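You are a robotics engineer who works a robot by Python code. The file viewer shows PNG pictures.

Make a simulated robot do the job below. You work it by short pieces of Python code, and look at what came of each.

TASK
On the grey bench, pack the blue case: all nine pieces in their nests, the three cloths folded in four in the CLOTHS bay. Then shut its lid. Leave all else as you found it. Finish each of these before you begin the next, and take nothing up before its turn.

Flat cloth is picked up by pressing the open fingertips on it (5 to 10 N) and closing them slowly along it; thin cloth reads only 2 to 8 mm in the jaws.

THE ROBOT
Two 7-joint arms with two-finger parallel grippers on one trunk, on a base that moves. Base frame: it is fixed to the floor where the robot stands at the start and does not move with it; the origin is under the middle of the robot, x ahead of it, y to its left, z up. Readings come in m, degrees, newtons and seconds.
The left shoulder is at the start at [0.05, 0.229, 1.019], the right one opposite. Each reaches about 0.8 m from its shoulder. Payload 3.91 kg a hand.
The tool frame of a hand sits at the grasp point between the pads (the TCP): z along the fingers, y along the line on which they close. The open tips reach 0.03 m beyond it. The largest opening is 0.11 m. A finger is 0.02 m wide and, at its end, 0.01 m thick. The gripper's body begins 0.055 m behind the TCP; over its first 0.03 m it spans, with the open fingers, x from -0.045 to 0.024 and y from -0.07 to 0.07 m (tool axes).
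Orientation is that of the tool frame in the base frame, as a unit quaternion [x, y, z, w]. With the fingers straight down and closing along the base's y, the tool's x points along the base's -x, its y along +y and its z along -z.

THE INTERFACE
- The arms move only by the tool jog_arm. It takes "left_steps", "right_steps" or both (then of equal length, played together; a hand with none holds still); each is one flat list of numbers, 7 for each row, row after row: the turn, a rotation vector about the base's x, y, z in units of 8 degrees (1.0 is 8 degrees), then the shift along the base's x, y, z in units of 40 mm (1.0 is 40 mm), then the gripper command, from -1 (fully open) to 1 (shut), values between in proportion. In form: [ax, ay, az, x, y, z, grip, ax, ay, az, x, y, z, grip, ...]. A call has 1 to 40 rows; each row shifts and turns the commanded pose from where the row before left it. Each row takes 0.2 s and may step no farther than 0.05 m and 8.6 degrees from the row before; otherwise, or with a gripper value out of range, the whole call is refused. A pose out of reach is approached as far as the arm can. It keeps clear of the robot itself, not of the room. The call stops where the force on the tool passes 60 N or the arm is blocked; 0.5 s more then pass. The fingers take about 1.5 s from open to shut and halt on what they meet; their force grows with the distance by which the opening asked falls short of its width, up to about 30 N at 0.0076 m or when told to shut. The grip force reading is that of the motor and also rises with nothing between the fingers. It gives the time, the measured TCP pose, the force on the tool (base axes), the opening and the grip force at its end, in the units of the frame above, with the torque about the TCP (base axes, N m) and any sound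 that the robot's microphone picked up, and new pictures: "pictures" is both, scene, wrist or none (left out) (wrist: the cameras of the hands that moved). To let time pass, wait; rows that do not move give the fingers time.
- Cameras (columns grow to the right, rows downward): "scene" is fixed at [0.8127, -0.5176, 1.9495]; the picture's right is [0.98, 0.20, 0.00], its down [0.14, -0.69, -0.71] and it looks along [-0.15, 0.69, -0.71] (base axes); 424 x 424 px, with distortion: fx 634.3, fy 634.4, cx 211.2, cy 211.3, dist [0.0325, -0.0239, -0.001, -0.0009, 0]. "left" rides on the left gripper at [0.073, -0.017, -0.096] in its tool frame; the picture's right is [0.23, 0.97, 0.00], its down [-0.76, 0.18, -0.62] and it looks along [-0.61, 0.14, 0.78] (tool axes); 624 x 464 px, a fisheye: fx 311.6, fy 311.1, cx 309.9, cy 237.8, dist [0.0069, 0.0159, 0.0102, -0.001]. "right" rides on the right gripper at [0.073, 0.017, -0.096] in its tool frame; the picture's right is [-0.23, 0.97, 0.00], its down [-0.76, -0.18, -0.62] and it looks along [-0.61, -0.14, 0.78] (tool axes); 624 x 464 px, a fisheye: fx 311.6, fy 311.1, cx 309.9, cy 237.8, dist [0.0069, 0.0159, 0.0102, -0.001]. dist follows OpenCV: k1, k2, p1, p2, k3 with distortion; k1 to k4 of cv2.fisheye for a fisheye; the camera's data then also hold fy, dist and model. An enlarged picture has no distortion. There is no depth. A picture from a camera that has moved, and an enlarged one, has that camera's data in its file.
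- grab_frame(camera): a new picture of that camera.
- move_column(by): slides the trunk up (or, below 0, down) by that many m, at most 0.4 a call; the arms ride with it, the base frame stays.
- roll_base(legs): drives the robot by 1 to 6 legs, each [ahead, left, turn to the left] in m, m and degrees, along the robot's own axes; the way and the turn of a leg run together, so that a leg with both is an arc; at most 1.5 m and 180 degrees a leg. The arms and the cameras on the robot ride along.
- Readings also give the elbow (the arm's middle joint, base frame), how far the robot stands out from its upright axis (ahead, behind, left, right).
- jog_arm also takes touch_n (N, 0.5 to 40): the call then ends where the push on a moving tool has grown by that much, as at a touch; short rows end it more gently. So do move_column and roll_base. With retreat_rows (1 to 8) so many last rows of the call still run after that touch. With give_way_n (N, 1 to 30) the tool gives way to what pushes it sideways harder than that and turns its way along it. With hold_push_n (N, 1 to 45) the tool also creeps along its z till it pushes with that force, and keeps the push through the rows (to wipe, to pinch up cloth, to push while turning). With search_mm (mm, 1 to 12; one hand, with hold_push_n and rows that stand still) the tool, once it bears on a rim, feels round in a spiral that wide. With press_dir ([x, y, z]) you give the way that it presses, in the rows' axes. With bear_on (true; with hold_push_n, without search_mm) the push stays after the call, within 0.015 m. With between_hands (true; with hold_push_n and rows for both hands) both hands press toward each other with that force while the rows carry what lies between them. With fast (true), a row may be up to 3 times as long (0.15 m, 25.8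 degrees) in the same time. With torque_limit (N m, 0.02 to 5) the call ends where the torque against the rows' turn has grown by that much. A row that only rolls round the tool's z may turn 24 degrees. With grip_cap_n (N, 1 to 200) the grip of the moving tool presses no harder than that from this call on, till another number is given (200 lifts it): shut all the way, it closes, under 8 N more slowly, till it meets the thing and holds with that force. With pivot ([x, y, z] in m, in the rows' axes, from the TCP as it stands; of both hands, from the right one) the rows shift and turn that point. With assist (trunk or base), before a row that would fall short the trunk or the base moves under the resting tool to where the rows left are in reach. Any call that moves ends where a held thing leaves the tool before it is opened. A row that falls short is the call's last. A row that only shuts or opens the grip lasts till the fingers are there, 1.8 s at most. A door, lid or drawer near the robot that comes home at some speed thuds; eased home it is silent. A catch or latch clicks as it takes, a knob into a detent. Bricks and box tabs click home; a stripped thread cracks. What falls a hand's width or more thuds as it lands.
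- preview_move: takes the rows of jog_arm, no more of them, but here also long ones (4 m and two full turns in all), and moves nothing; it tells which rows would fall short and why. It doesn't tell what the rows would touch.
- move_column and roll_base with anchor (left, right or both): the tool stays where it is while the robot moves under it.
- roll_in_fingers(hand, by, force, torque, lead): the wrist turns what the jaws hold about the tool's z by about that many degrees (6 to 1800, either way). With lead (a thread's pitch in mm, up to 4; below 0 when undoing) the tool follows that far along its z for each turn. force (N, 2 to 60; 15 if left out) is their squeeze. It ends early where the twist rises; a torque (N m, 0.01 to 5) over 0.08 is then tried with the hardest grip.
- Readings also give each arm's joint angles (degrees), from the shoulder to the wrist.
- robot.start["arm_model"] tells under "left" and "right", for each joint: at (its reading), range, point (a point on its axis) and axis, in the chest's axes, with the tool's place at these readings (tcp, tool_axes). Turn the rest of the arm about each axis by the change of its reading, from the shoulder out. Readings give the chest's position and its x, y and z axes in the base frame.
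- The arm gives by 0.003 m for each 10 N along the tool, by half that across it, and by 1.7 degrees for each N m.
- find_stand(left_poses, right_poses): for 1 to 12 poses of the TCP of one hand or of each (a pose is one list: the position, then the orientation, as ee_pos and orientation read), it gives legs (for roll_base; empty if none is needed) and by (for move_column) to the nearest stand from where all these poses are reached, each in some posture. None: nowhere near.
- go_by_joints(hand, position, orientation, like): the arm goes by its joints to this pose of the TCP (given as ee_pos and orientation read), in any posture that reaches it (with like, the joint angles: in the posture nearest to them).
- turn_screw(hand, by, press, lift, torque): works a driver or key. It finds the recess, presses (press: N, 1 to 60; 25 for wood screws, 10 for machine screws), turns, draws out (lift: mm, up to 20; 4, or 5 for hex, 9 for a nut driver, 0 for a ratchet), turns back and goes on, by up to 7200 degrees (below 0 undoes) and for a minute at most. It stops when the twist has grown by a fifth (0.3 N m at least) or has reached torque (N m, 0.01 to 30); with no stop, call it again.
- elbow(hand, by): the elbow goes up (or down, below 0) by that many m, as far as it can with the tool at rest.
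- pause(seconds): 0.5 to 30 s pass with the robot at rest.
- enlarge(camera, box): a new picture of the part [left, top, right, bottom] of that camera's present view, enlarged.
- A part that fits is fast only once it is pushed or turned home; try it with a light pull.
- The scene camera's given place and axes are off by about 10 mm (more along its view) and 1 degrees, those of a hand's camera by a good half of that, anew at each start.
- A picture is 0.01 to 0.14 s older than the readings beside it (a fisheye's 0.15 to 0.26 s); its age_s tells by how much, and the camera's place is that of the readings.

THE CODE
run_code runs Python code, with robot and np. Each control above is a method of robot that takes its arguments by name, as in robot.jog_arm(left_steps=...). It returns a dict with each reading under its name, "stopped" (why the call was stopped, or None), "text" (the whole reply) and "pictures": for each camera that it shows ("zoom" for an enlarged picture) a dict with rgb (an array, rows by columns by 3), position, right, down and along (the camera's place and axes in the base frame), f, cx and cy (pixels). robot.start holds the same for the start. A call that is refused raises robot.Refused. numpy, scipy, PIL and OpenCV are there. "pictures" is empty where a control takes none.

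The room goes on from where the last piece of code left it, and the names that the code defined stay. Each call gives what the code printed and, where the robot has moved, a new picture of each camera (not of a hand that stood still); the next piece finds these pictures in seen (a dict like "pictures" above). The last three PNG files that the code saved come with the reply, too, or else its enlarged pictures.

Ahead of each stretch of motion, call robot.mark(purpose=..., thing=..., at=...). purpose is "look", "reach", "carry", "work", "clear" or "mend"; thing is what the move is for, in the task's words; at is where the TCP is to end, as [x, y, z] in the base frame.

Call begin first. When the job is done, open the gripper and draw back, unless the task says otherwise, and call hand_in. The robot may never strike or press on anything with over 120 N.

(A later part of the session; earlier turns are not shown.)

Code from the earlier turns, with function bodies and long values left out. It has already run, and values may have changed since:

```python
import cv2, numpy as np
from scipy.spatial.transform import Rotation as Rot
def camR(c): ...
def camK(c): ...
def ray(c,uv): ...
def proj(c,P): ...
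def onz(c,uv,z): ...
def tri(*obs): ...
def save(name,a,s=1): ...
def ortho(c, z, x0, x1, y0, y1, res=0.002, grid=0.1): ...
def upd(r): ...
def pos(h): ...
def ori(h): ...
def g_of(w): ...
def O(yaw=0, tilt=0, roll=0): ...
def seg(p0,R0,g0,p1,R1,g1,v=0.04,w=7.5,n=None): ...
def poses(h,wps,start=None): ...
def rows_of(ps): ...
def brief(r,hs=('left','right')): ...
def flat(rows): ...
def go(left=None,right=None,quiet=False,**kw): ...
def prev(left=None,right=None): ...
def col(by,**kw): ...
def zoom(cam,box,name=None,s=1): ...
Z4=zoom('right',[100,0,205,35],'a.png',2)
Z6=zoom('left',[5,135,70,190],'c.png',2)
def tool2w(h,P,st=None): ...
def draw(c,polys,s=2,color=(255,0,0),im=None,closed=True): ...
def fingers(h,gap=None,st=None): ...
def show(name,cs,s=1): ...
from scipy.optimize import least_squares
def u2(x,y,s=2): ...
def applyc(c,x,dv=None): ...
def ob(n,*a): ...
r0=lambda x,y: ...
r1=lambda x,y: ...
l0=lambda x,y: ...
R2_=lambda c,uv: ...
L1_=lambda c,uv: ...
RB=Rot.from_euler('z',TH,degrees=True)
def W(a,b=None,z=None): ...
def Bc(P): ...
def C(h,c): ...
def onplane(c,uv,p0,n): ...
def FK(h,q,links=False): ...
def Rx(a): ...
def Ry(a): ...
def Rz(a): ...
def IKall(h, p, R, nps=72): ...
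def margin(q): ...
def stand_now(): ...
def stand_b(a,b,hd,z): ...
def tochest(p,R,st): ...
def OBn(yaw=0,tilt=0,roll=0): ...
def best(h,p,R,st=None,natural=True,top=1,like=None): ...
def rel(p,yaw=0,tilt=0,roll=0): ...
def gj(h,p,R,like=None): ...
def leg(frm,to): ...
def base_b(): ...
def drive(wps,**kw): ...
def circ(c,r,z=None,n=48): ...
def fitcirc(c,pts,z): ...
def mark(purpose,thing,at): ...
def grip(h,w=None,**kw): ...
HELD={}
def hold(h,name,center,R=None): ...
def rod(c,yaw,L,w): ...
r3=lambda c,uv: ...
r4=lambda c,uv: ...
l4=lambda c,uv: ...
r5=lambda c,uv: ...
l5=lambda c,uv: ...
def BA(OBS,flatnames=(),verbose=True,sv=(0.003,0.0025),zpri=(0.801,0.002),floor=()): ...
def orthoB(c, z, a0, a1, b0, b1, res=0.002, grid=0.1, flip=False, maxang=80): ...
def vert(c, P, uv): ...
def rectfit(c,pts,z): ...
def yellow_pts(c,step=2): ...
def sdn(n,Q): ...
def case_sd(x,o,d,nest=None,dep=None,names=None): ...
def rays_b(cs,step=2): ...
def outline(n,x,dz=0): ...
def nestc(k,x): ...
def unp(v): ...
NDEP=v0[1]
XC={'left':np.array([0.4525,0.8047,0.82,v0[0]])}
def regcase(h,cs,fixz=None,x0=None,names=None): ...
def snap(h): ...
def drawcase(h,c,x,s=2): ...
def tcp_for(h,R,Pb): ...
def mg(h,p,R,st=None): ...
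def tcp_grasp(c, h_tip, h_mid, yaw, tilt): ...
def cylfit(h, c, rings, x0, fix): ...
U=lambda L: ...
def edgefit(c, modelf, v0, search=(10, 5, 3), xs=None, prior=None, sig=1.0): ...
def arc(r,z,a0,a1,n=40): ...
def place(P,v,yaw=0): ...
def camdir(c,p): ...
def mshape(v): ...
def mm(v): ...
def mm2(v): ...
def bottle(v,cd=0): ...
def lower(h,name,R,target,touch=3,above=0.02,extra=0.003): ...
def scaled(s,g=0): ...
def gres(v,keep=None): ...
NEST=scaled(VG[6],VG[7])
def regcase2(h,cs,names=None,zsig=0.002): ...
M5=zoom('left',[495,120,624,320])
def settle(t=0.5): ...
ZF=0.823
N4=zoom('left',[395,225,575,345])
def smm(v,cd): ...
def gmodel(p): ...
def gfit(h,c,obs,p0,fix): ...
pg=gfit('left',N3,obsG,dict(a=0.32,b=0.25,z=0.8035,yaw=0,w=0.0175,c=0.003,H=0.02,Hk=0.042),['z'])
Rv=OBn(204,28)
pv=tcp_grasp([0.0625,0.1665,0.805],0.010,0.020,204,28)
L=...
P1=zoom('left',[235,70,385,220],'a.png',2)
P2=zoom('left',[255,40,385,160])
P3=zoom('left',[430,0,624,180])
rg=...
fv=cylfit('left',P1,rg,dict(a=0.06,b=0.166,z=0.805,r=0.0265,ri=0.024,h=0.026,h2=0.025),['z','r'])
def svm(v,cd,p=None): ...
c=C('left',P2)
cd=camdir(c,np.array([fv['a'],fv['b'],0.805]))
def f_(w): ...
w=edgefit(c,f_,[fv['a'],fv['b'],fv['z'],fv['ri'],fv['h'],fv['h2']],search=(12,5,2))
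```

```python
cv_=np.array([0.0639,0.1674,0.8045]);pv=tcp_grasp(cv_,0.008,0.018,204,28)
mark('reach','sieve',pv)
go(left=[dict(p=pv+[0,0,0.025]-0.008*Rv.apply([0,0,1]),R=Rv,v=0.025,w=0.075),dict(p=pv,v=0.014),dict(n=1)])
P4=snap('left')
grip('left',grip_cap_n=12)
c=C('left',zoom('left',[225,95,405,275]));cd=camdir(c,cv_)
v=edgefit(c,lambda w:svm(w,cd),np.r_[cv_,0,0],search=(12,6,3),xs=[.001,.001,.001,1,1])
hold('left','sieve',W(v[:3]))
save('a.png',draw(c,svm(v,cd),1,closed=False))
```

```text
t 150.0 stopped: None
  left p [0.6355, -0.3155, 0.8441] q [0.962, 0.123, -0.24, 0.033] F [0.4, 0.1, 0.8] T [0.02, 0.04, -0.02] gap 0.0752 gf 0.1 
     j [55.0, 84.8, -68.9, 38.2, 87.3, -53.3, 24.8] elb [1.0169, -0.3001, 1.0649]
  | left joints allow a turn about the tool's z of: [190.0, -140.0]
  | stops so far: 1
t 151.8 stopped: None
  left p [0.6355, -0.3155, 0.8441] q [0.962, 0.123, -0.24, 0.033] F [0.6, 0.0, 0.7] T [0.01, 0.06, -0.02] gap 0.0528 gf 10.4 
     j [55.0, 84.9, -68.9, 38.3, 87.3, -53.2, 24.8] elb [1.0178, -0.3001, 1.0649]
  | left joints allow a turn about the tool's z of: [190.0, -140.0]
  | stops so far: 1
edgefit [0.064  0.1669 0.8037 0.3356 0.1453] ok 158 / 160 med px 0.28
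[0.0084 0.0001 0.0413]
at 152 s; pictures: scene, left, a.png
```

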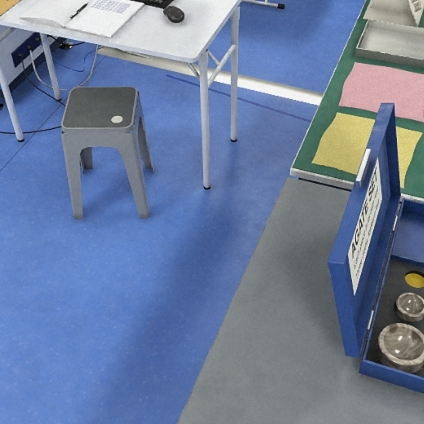

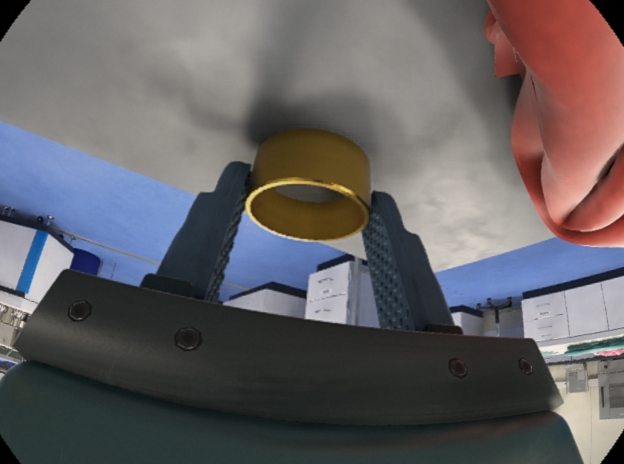

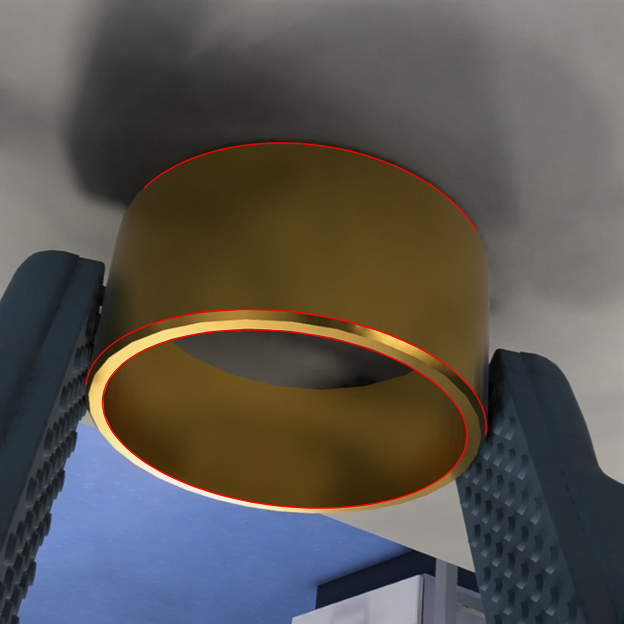

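```python
x=XC['left']; Rn=OBn(175,28); n=nestc('sieve',x)
pt=tcp_for('left',Rn,n+[0,0,-NDEP]);print(Bc(pt),Bc(pos('right')))
mark('carry','sieve',pt)
L=[dict(d=[0.004,0.002,0.05],v=0.025),dict(p=W(0.27,0.40,0.93),R=OBn(192,28)),dict(p=W(0.46,0.72,0.93),R=OBn(178,28)),dict(p=pt+[-0.004,-0.03,0.07],R=Rn),dict(p=pt+[0,0,0.035],v=0.02),dict(n=2)]
Rr=[dict(n=4),dict(p=W(0.79,1.09,0.95),v=0.015)]
prev(L,Rr)
```

```text
[0.5305 0.9379 0.8538] [0.7351 0.9426 0.9306]
32 rows: every row is in reach
at 152 s; pictures: scene
```

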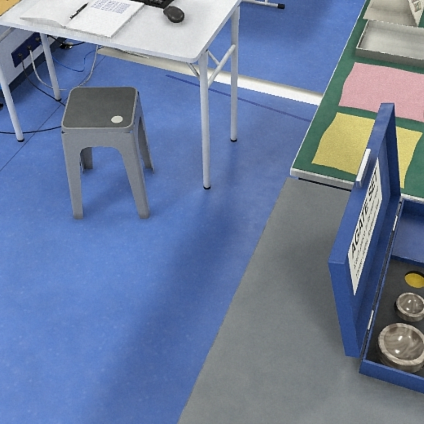

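```python
go(left=L,right=Rr)
Q1=zoom('left',[215,40,425,270]);c=C('left',Q1)
b0=Bc(pos('left')+ori('left').apply(HELD['left']['off']));cd=camdir(c,b0)
v=edgefit(c,lambda w:svm(w,cd),np.r_[b0,0,0],search=(8,5,3),xs=[.001,.001,.001,1,1]);print(b0,n)
save('a.png',draw(c,svm(v,cd)+[W(circ([n[0],n[1],ZF],0.0283))],2,closed=False))
```

```text
t 158.3 stopped: None
  left p [1.2149, 0.3618, 0.8892] q [0.962, -0.127, -0.238, -0.031] F [0.5, -0.4, 0.0] T [0.03, 0.03, -0.03] gap 0.0528 gf 10.9 
     j [91.7, 1.2, -97.2, 80.5, 68.3, -96.3, 117.5] elb [1.1151, 0.1061, 1.092]
  right p [1.4963, 0.4675, 0.9503] q [0.882, -0.442, -0.142, -0.074] F [-0.2, -0.2, -1.1] T [0.02, -0.01, 0.0] gap 0.0456 gf 14.3 
     j [74.4, 71.9, -63.0, 123.2, 78.4, -91.0, 48.6] elb [1.8219, 0.3841, 1.063]
  | left joints allow a turn about the tool's z of: [290.0, -70.0]
  | right joints allow a turn about the tool's z of: [120.0, -220.0]
  | stops so far: 1
edgefit [ 0.519   0.9393  0.8487  0.4596 -0.2941] ok 152 / 160 med px 0.25
[0.5187 0.9391 0.8487] [0.5185 0.9388 0.8228]
at 158 s; pictures: scene, right, left, a.png
```

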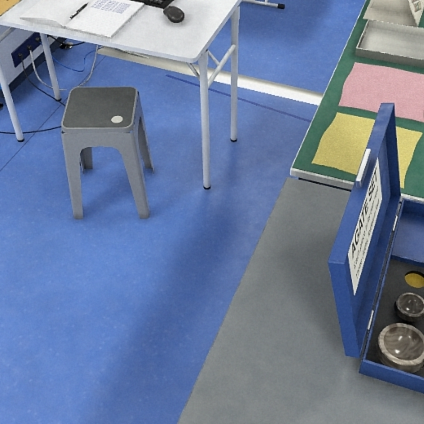

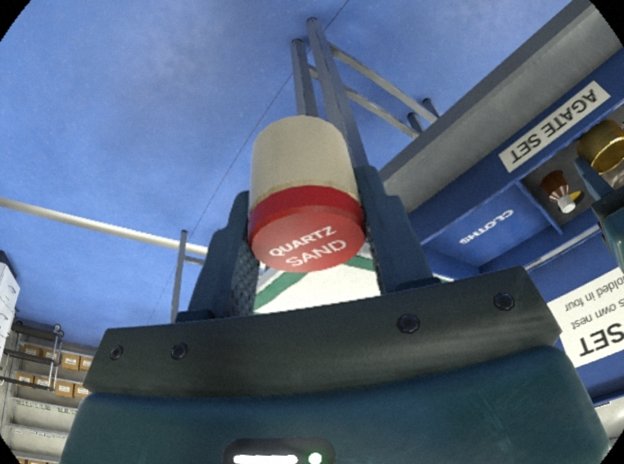

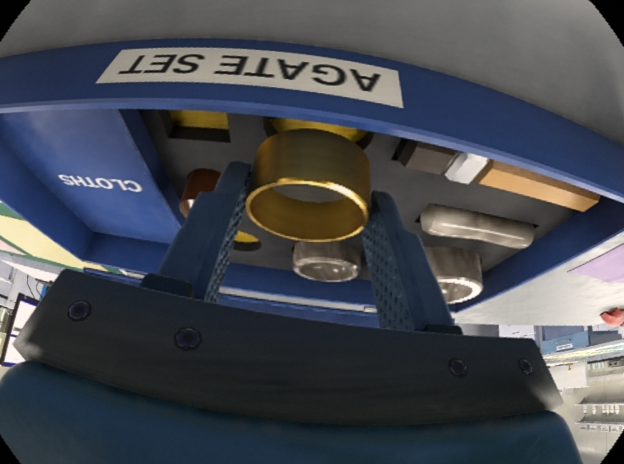

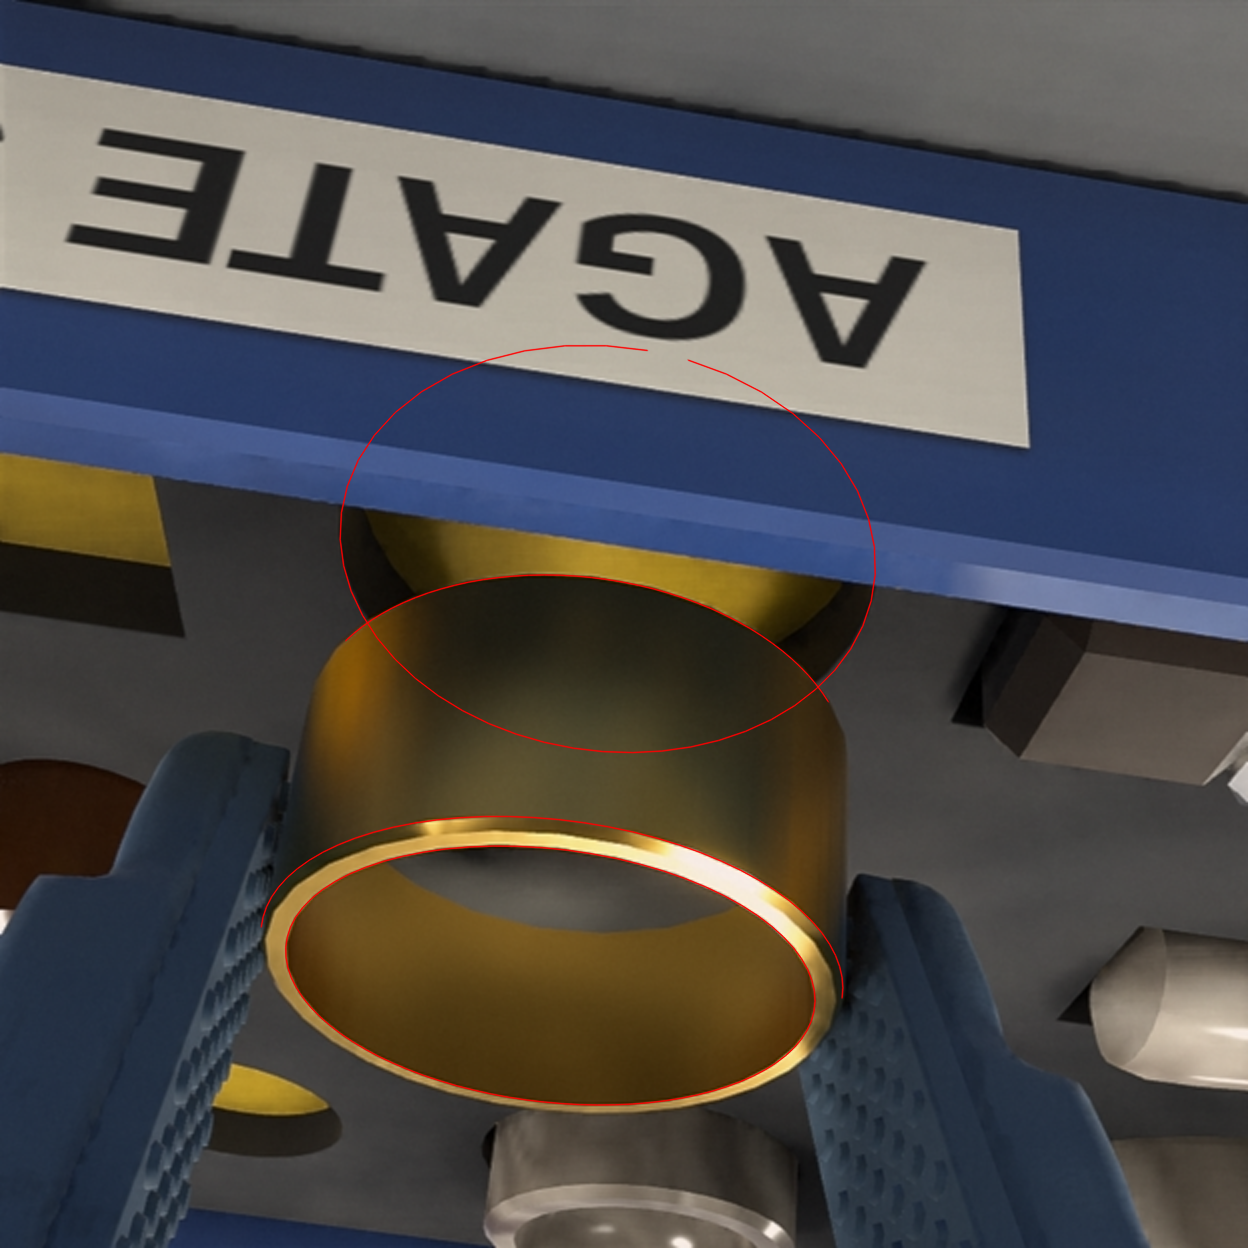

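```python
Q2=zoom('left',[150,95,250,195]);Q3=zoom('left',[385,120,545,260]);show('a.png',[Q2,Q3])
def corner(k,i,j,g=0.0002): n=NEST[k];return np.array([n[1]+i*(n[3]+g),n[2]+j*(n[4]+g),0])
def pnpcase(h,obs,x0=None):
    x0=XC[h] if x0 is None else x0
    def res(x):
        return np.r_[np.concatenate([(proj(C(h,c),W(Rz(np.radians(x[3]))@P+x[:3]))[0]-uv) for c,P,uv in obs]),(x[3]-x0[3])/0.5,(x[2]-x0[2])/0.003]
    s=least_squares(res,x0,x_scale=[.001,.001,.001,1]);print('pnp',s.x,s.fun.round(1));return s.x
obs=[(Q1,corner('green',-1,-1),u2(185,637)),(Q1,corner('brush',-1,1),u2(952,720)),(Q1,corner('spestle',-1,-1),u2(1057,1018)),(Q1,corner('spestle',1,-1),u2(1141,927))]
obs=[(Q1,corner('green',-1,-1),u2(185,637)),(Q1,corner('brush',-1,1),u2(952,720)),(Q1,corner('pestle',-1,1),u2(1057,1018)),(Q1,corner('pestle',1,1),u2(1141,927))]
x=pnpcase('left',obs);print(nestc('sieve',x))
```

```text
pnp [0.4566 0.8041 0.8224 1.0597] [-0.5 -0.2  0.5  1.9 -0.1 -0.4  0.  -1.7 -0.1 -0.1]
[0.5192 0.9386 0.8224]
at 158 s; pictures: a.png
```

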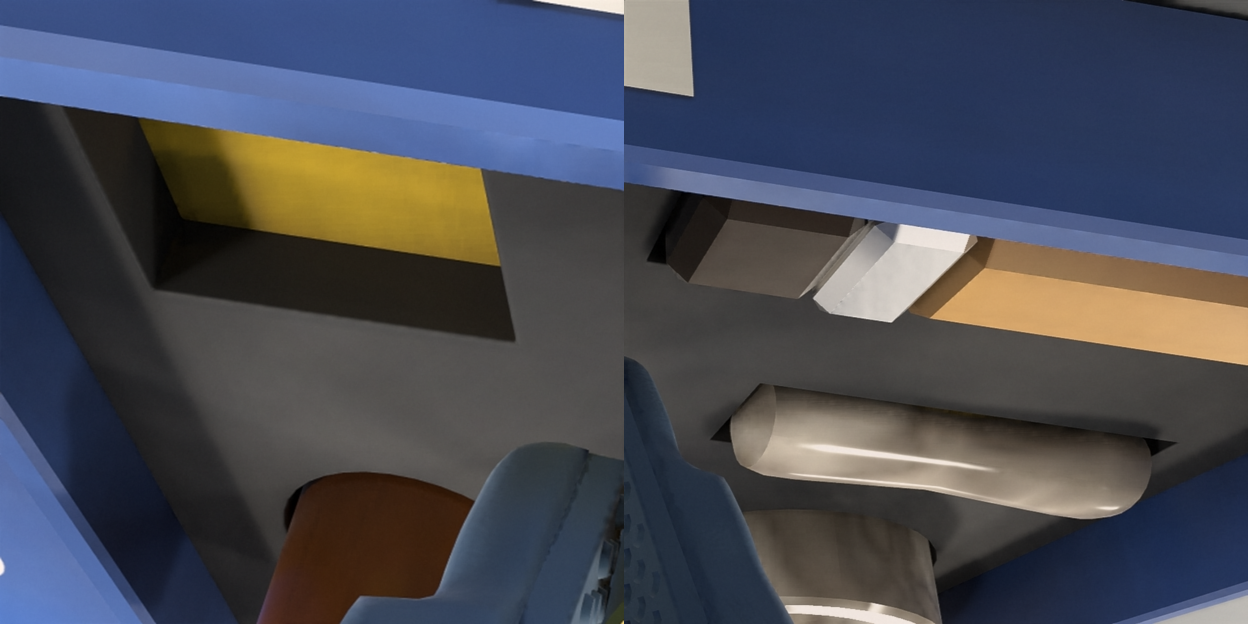

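```python
hold('left','sieve',W(v[:3]))
lower('left','sieve',Rn,[0.5192,0.9386,0.8135],touch=3,above=0.018,extra=0.003)
settle()
Q4=zoom('left',[215,80,425,270],'a.png')
```

```text
[ 0.0086 -0.0001  0.0413]
t 160.2 stopped: stopped in row 4 (left hand): the force on the tool changed by as much as was asked; the commanded pose now lies on the row's line, as far along as the tool got
  left p [1.2147, 0.3609, 0.8644] q [0.962, -0.126, -0.238, -0.031] F [0.5, 0.1, -0.1] T [-0.02, 0.04, -0.01] gap 0.0526 gf 10.4 
     j [89.1, 1.2, -98.5, 80.2, 66.1, -94.7, 118.3] elb [1.115, 0.106, 1.0771]
  | left joints allow a turn about the tool's z of: [290.0, -70.0]
  | stops so far: 1
  | stopped in row 4 (left hand): the force on the tool changed by as much as was asked; the commanded pose now lies on the row's line, as far along as the tool got
base of piece [0.519  0.9384 0.8239]
at 161 s; pictures: scene, left, a.png
```

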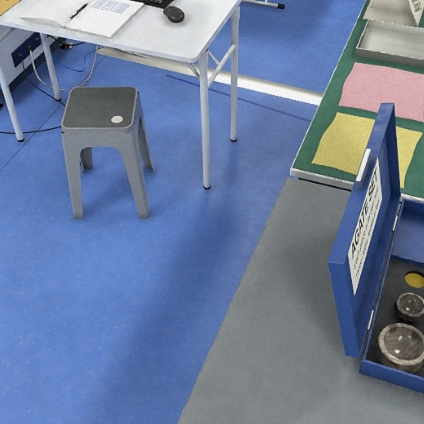

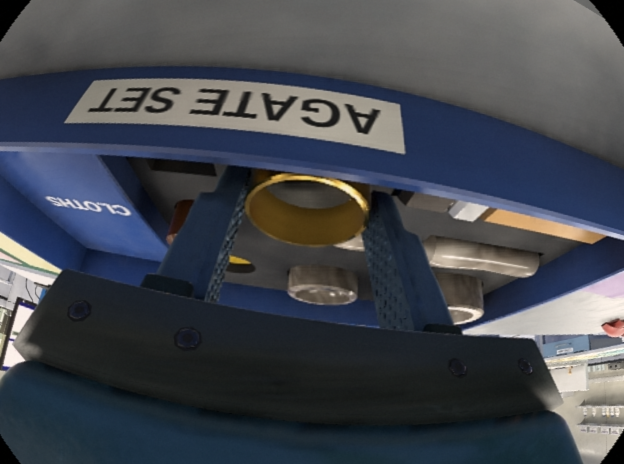

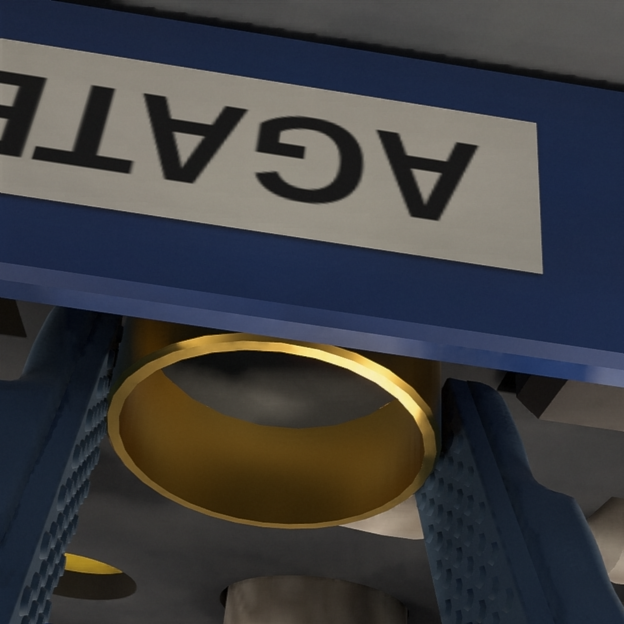

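```python
c=C('left',Q4);b0=Bc(pos('left')+ori('left').apply(HELD['left']['off']));cd=camdir(c,b0)
def svt(v): return [place(arc(fv['ri'],fv['h'],0,360,80),v,cd),place(arc(fv['r'],fv['h2'],-80,80),v,cd),place(arc(fv['r']-0.0008,fv['h'],110,250),v,cd)]
v2=edgefit(c,svt,np.r_[b0+[-0.002,0,0],0,5],search=(10,6,3,2),xs=[.001,.001,.001,1,1]);print(b0)
Q5=zoom('left',[130,130,230,230]);Q6=zoom('left',[385,170,555,300])
show('a.png',[draw(c,svt(v2),1,closed=False)]);show('b.png',[Q5,Q6])
```

```text
edgefit [0.5169 0.9382 0.825  0.141  5.2578] ok 149 / 160 med px 0.26
[0.5187 0.9384 0.8239]
at 161 s; pictures: a.png, b.png
```

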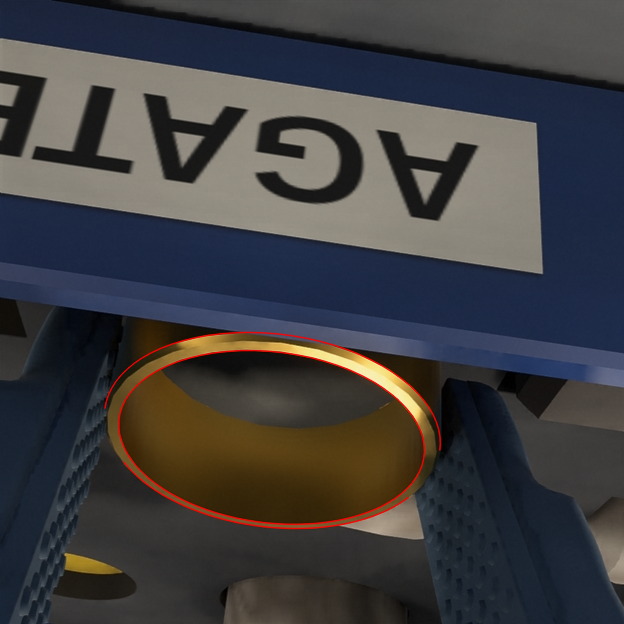

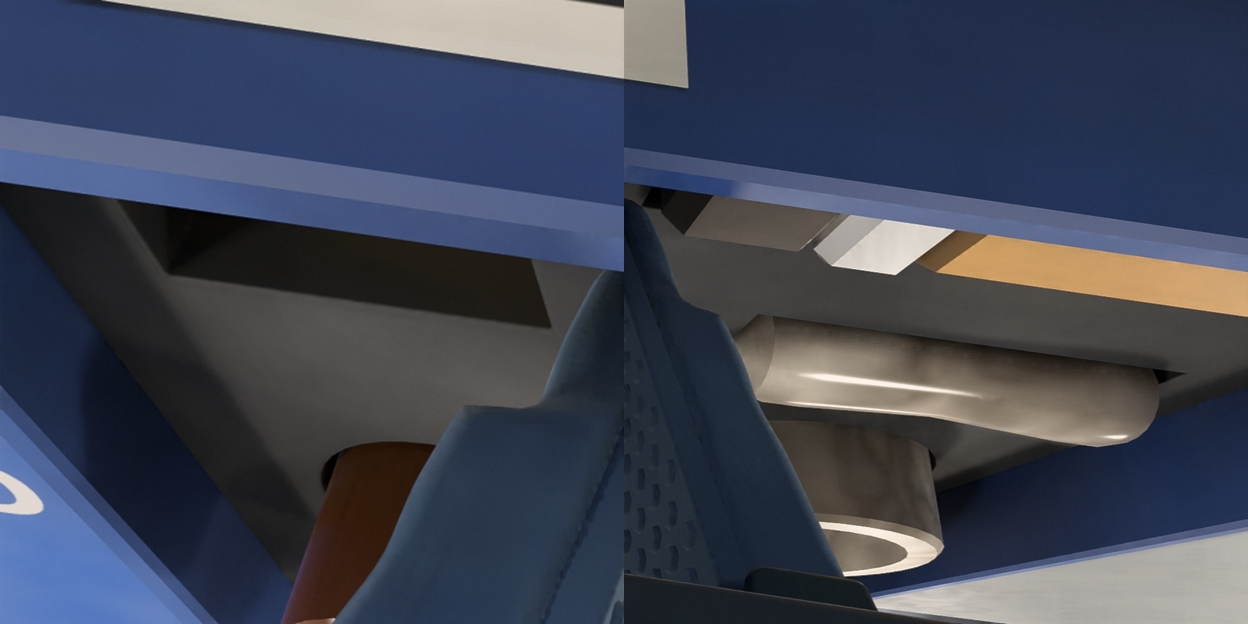

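```python
for n_,a,b in[('g+',(Q2,(155,290)),(Q5,(169,275))),('g-',(Q2,(516,342)),(Q5,(552,328))),('p',(Q3,(555,442)),(Q6,(565,374)))]:
    X,e=tri((C('left',a[0]),a[1]),(C('left',b[0]),b[1]));print(n_,Bc(X),e)
x=pnpcase('left',[(Q5,corner('green',-1,1),(169,275)),(Q5,corner('green',-1,-1),(552,328)),(Q6,corner('pestle',1,-1),(565,374)),(Q4,corner('brush',-1,1),(497,390))]);print(nestc('sieve',x))
x=pnpcase('left',[(Q2,corner('green',-1,1),(155,290)),(Q2,corner('green',-1,-1),(516,342)),(Q3,corner('pestle',1,-1),(555,442)),(Q3,corner('brush',-1,1),(23,261)),(Q3,corner('pestle',-1,1),(87,438))]);print(nestc('sieve',x))
```

```text
g+ [0.4979 1.0256 0.8226] [0.0002, 0.0002]
g- [0.498  0.9865 0.822 ] [0.0002, 0.0002]
p [0.4749 0.7549 0.8241] [0.0001, 0.0001]
pnp [0.457  0.8044 0.8226 1.1114] [ 0.8 -0.9 -1.4  0.7 -0.2 -1.5  1.2  1.6  0.  -0.1]
[0.5195 0.9389 0.8226]
pnp [0.4565 0.8041 0.8225 1.1037] [ 1.4 -0.7 -1.6  0.1  0.6 -0.   0.5  1.2 -0.9 -0.1  0.  -0.1]
[0.5191 0.9386 0.8225]
at 161 s; pictures: none, as the robot has not moved
```

```python
hold('left','sieve',W(v2[:3]))
Rn2=RB*Rot.from_euler('y',-4.8,degrees=True)*RB.inv()*ori('left')
pt=tcp_for('left',Rn2,[0.5212,0.9386,0.8135]);mark('carry','sieve',pt)
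go(left=[dict(p=pt+[0,0,0.0135],R=Rn2,n=2),dict(n=1)],quiet=True)
r=go(left=[dict(p=pt-[0,0,0.003],R=Rn2,v=0.004)],touch_n=2.5)
settle();b0=Bc(pos('left')+ori('left').apply(HELD['left']['off']));print(b0)
Q7=zoom('left',[215,80,425,270]);c=C('left',Q7);cd=camdir(c,b0)
v3=edgefit(c,svt,np.r_[b0,0,0],search=(10,6,3,2),xs=[.001,.001,.001,1,1])
show('a.png',[draw(c,svt(v3),1,closed=False)])
```

```text
[0.0065 0.0003 0.0411]
t 163.1 stopped: stopped in row 5 (left hand): the force on the tool changed by as much as was asked; the commanded pose now lies on the row's line, as far along as the tool got
  left p [1.2159, 0.362, 0.855] q [0.971, -0.127, -0.199, -0.028] F [0.7, -0.1, 1.0] T [0.02, 0.01, -0.02] gap 0.0526 gf 10.5 
     j [87.2, 2.3, -96.6, 78.9, 67.6, -92.9, 116.2] elb [1.1101, 0.102, 1.068]
  | left joints allow a turn about the tool's z of: [290.0, -60.0]
  | stops so far: 1
  | stopped in row 5 (left hand): the force on the tool changed by as much as was asked; the commanded pose now lies on the row's line, as far along as the tool got
[0.5213 0.9393 0.8147]
edgefit [ 0.5218  0.9393  0.8147  0.823  -2.31  ] ok 72 / 160 med px 0.56
at 164 s; pictures: scene, left, a.png
```

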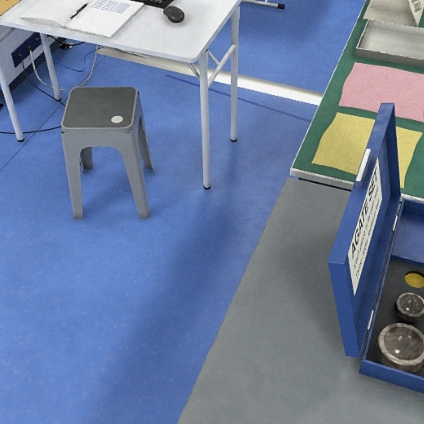

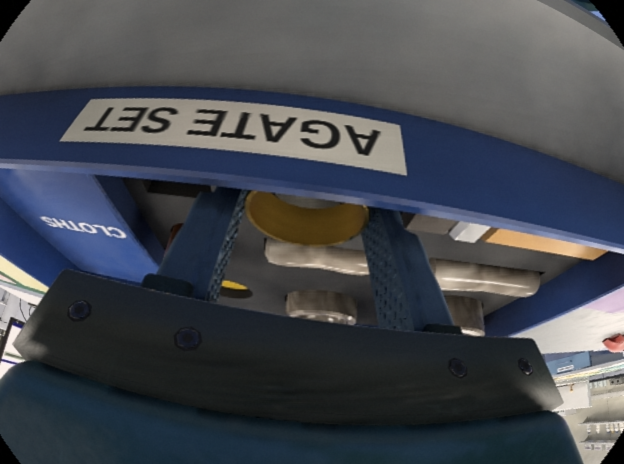

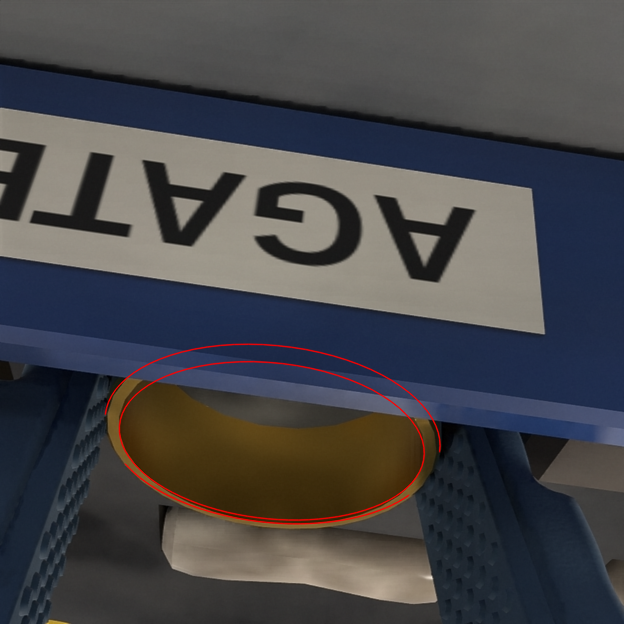

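```python
mark('clear','sieve',pos('left')+[0,0,0.08])
go(left=[dict(d=[0,0,0.0006],w=0.0585,n=1),dict(n=1),dict(d=[0,0,0.035],v=0.02),dict(d=[-0.01,-0.01,0.045],R=OBn(170,12)),dict(n=1)],quiet=True)
R1=zoom('left',[200,0,400,160]);R1f=snap('left')
Rg=OBn(198,14);pgz=tcp_grasp([pg['a'],pg['b'],0.8035],0.026,0.036,198,14)
mark('reach','green block',pgz)
go(left=[dict(p=W(0.46,0.70,0.94),R=OBn(176,12),w=0.05),dict(p=pgz-0.045*Rg.apply([0,0,1])+[0,0,0.01],R=Rg),dict(n=2)])
R2=zoom('left',[255,75,365,205])
show('a.png',[R1,R1f]);show('b.png',[R2],2)
```

```text
t 169.6 stopped: None
  left p [0.9142, -0.2814, 0.9143] q [0.99, 0.068, -0.123, 0.008] F [0.6, 0.0, 0.7] T [0.01, 0.08, -0.01] gap 0.0505 gf 0.0 
     j [90.5, 131.3, -87.5, 117.3, 80.6, -83.0, 47.7] elb [1.2051, -0.4498, 1.0839]
  | left joints allow a turn about the tool's z of: [220.0, -120.0]
  | stops so far: 1
at 170 s; pictures: scene, left, a.png, b.png
```

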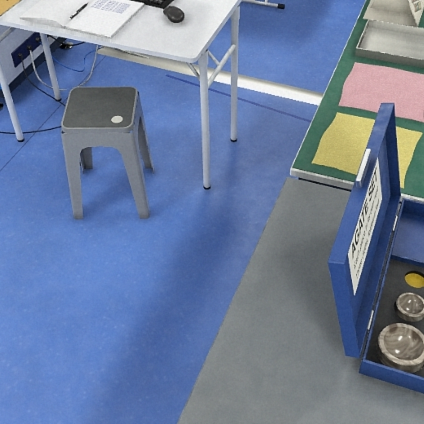

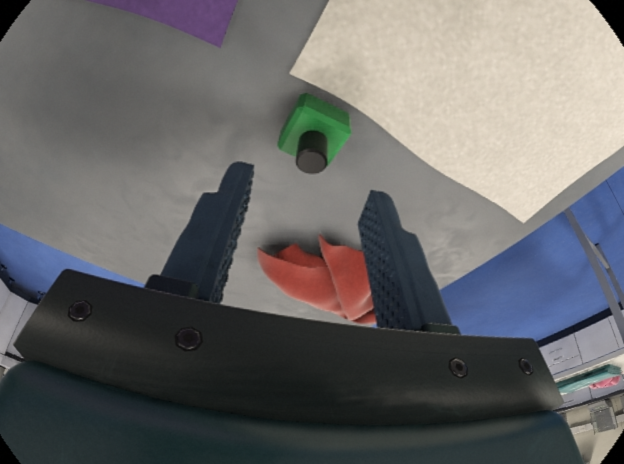

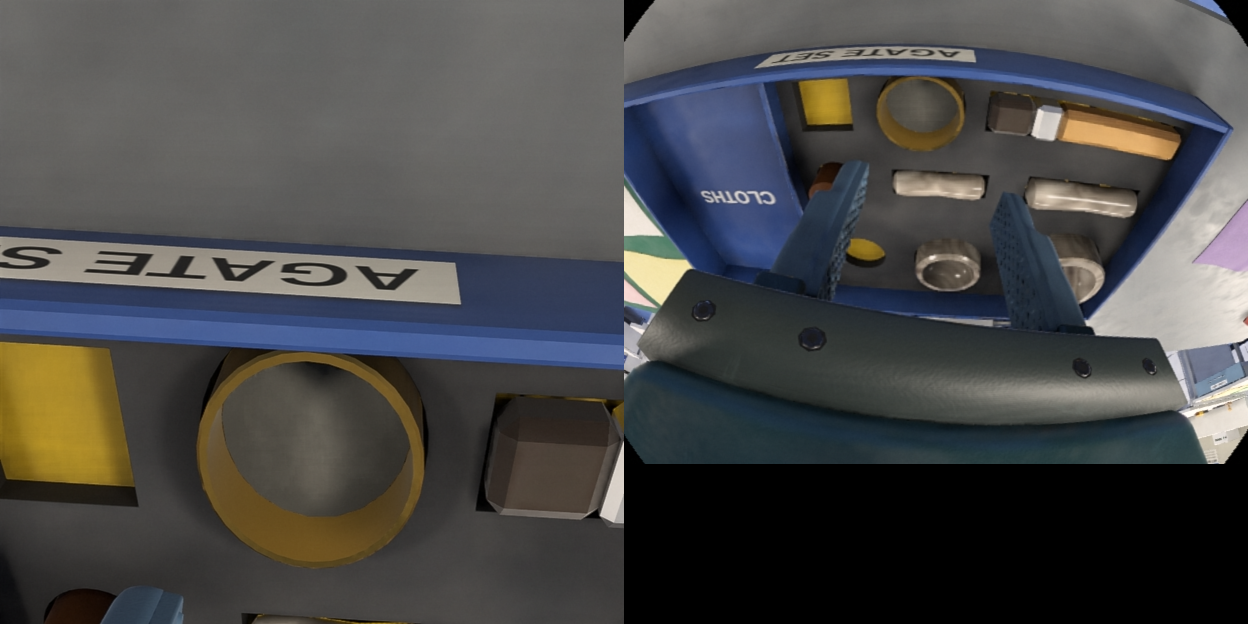

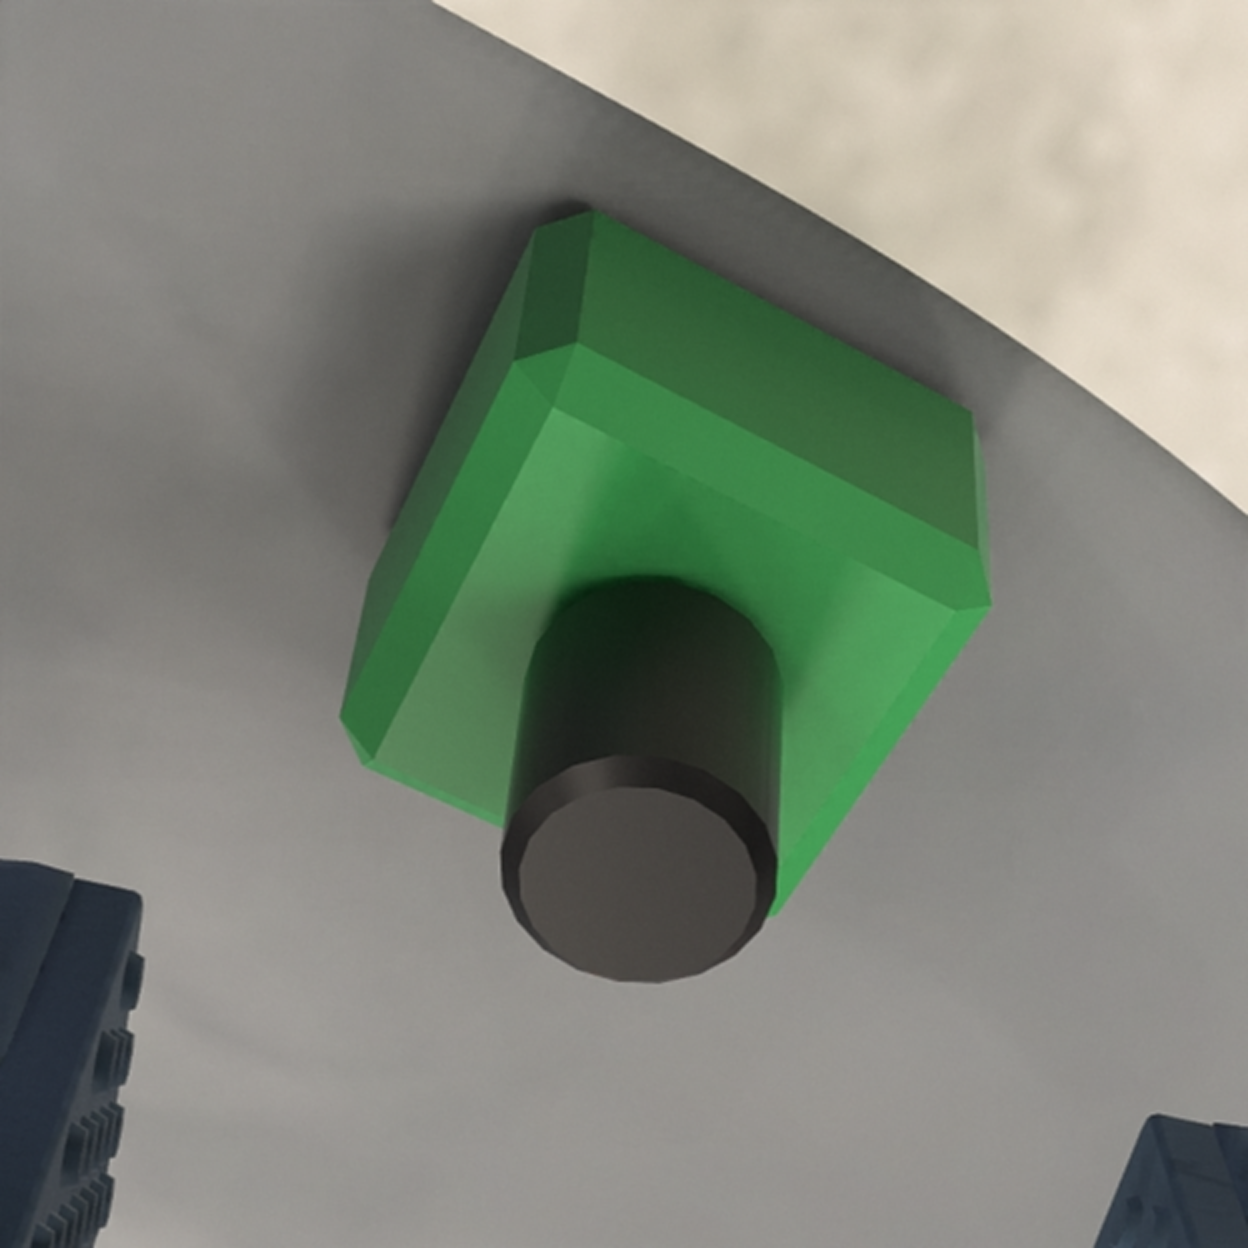

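```python
c=C('left',R1);b0=np.array([0.52,0.939,0.8135]);cd=camdir(c,b0)
v3=edgefit(c,lambda v:[place(arc(fv['ri'],fv['h'],0,360,80),v,cd),place(arc(fv['r']-0.0003,fv['h']-0.0005,100,260),v,cd),place(arc(fv['ri'],0.002,130,230),v,cd)],np.r_[b0,0,0],search=(8,5,3,2),xs=[.001,.001,.001,1,1])
obsG={k:u2(*v) for k,v in dict(t1=(553,407),t2=(956,610),t3=(372,757),f1b=(594,210),f2b=(971,411),f1t=(577,343),f2t=(978,548),s1b=(535,229),s3b=(369,580),s1t=(513,360),s3t=(340,716),r2t=(992,604),k=(638,885)).items()}
pg=gfit('left',R2,obsG,pg,['z'])
pgz=tcp_grasp([pg['a'],pg['b'],0.8035],0.026,0.036,198,14)
mark('reach','green block',pgz)
go(left=[dict(p=pgz-0.025*Rg.apply([0,0,1]),R=Rg,v=0.03,w=0.04),dict(p=pgz,v=0.013)],quiet=True)
grip('left',grip_cap_n=20)
R3=zoom('left',[245,100,385,260]);
def gedges(v,p=None):
    p=p or pg; M=gmodel(p); E=[('t1','t2'),('f1b','f2b'),('f1t','f2t'),('s1t','s3t'),('t1','t3')]
    Rm=Rot.from_euler('xy',v[4:6] if len(v)>4 else [0,0],degrees=True)
    return [W(Rm.apply(np.linspace(M[a],M[b],12)[1:-1]@Rz(np.radians(v[3])).T)+v[:3]) for a,b in E]+[W(Rm.apply(arc(0.0074,p['Hk'],0,360,24))+v[:3])]
save('a.png',draw(C('left',R3),gedges(np.array([pg['a'],pg['b'],pg['z'],pg['yaw']])),2,closed=False))
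```

```text
edgefit [0.5202 0.9388 0.8135 0.0011 1.4962] ok 158 / 160 med px 0.37
{'a': 0.3273, 'b': 0.2457, 'z': 0.8035, 'yaw': 3.8942, 'w': 0.0179, 'c': 0.003, 'H': 0.0232, 'Hk': 0.0447} rms px 0.43
t 171.8 stopped: None
  left p [0.9026, -0.2845, 0.8611] q [0.99, 0.073, -0.122, 0.01] F [0.9, -0.5, 0.4] T [0.03, 0.13, -0.01] gap 0.0169 gf 13.0 
     j [91.2, 129.3, -97.9, 114.0, 75.7, -74.5, 48.8] elb [1.1949, -0.447, 1.078]
  | left joints allow a turn about the tool's z of: [220.0, -130.0]
  | stops so far: 1
at 172 s; pictures: scene, left, a.png
```

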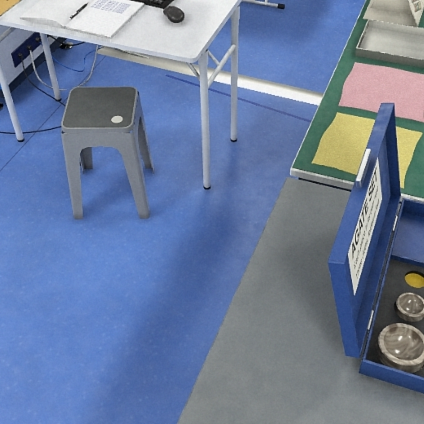

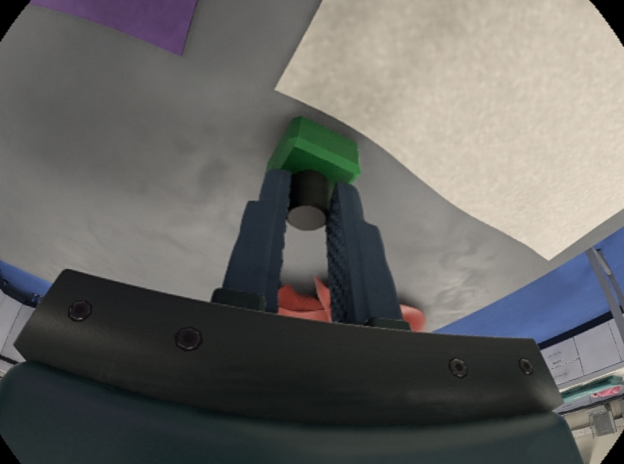

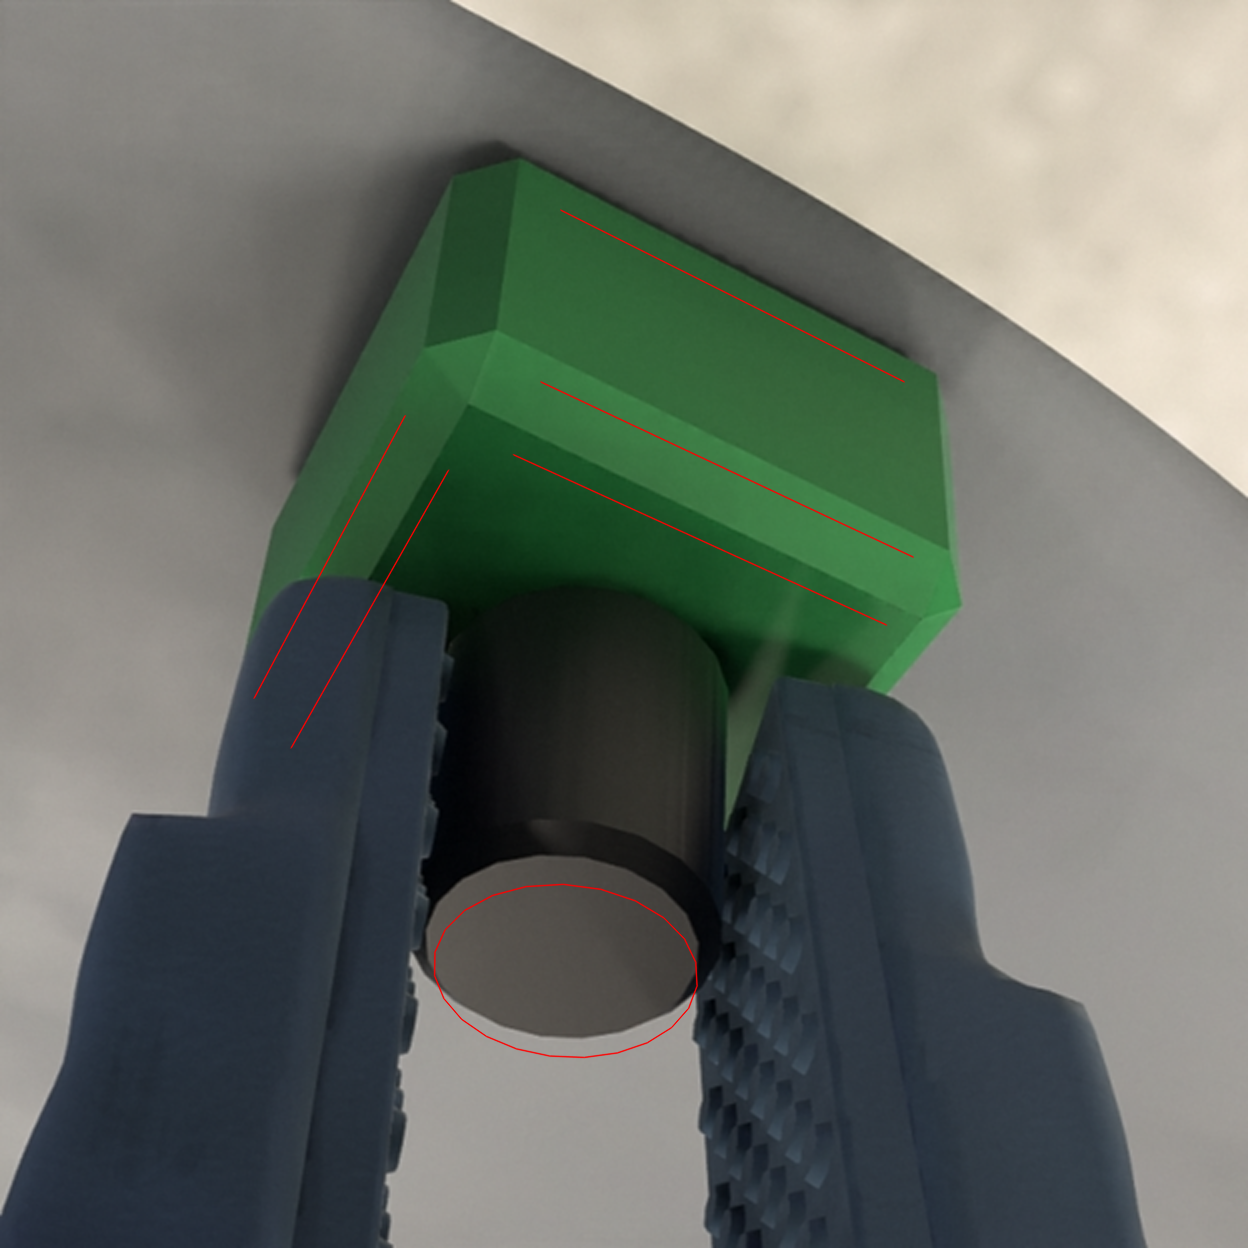

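```python
obsG={k:u2(*v) for k,v in dict(t1=(469,404),t2=(923,617),f1b=(521,158),f2b=(937,374),f1t=(497,330),f2t=(948,550),s1b=(452,177),s3b=(272,528),s1t=(425,348),r2t=(962,606),k=(563,947)).items()}
pg2=gfit('left',R3,obsG,pg,['w','c','H','Hk'])
hold('left','green block',W(pg2['a'],pg2['b'],pg2['z']))
def hyaw(h): 
    u=RB.inv().apply(ori(h).apply([0,1,0]));return (np.degrees(np.arctan2(u[1],u[0]))-90)%360
dy=hyaw('left')-pg2['yaw'];print('hand yaw',hyaw('left'),dy)
x=XC['left']; Rn=OBn(dy-90+1.2,14); n=nestc('green',x)+[0.001,0,0]
pt=tcp_for('left',Rn,n+[0,0,-NDEP]);print(Bc(pt))
mark('carry','green block',pt)
L=[dict(d=[0.003,0.003,0.04],v=0.025),dict(p=W(0.42,0.52,0.945),R=OBn(165,14)),dict(p=W(0.50,0.76,0.945),R=OBn(125,14)),dict(p=pt+[0,-0.03,0.065],R=Rn),dict(p=pt+[0,0,0.035],v=0.02),dict(n=2)]
prev(L);go(left=L)
R4=zoom('left',[245,65,395,260],'a.png',2)
```

```text
{'a': 0.3282, 'b': 0.2465, 'z': 0.8024, 'yaw': 3.3073, 'w': 0.0179, 'c': 0.003, 'H': 0.0232, 'Hk': 0.0447} rms px 0.59
[ 0.0095 -0.      0.0581]
hand yaw 198.24845553711566 194.94112770434396
[0.5196 1.0017 0.8721]
28 rows: every row is in reach
t 177.5 stopped: None
  left p [1.214, 0.4264, 0.9071] q [0.742, -0.66, -0.092, -0.078] F [0.5, -0.5, -0.6] T [0.01, 0.04, 0.02] gap 0.0165 gf 17.0 
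     j [88.3, 2.5, -85.7, 64.7, 79.0, -81.6, 32.6] elb [1.1089, 0.1021, 1.0771]
  | left joints allow a turn about the tool's z of: [200.0, -140.0]
  | stops so far: 1
at 178 s; pictures: scene, left, a.png
```

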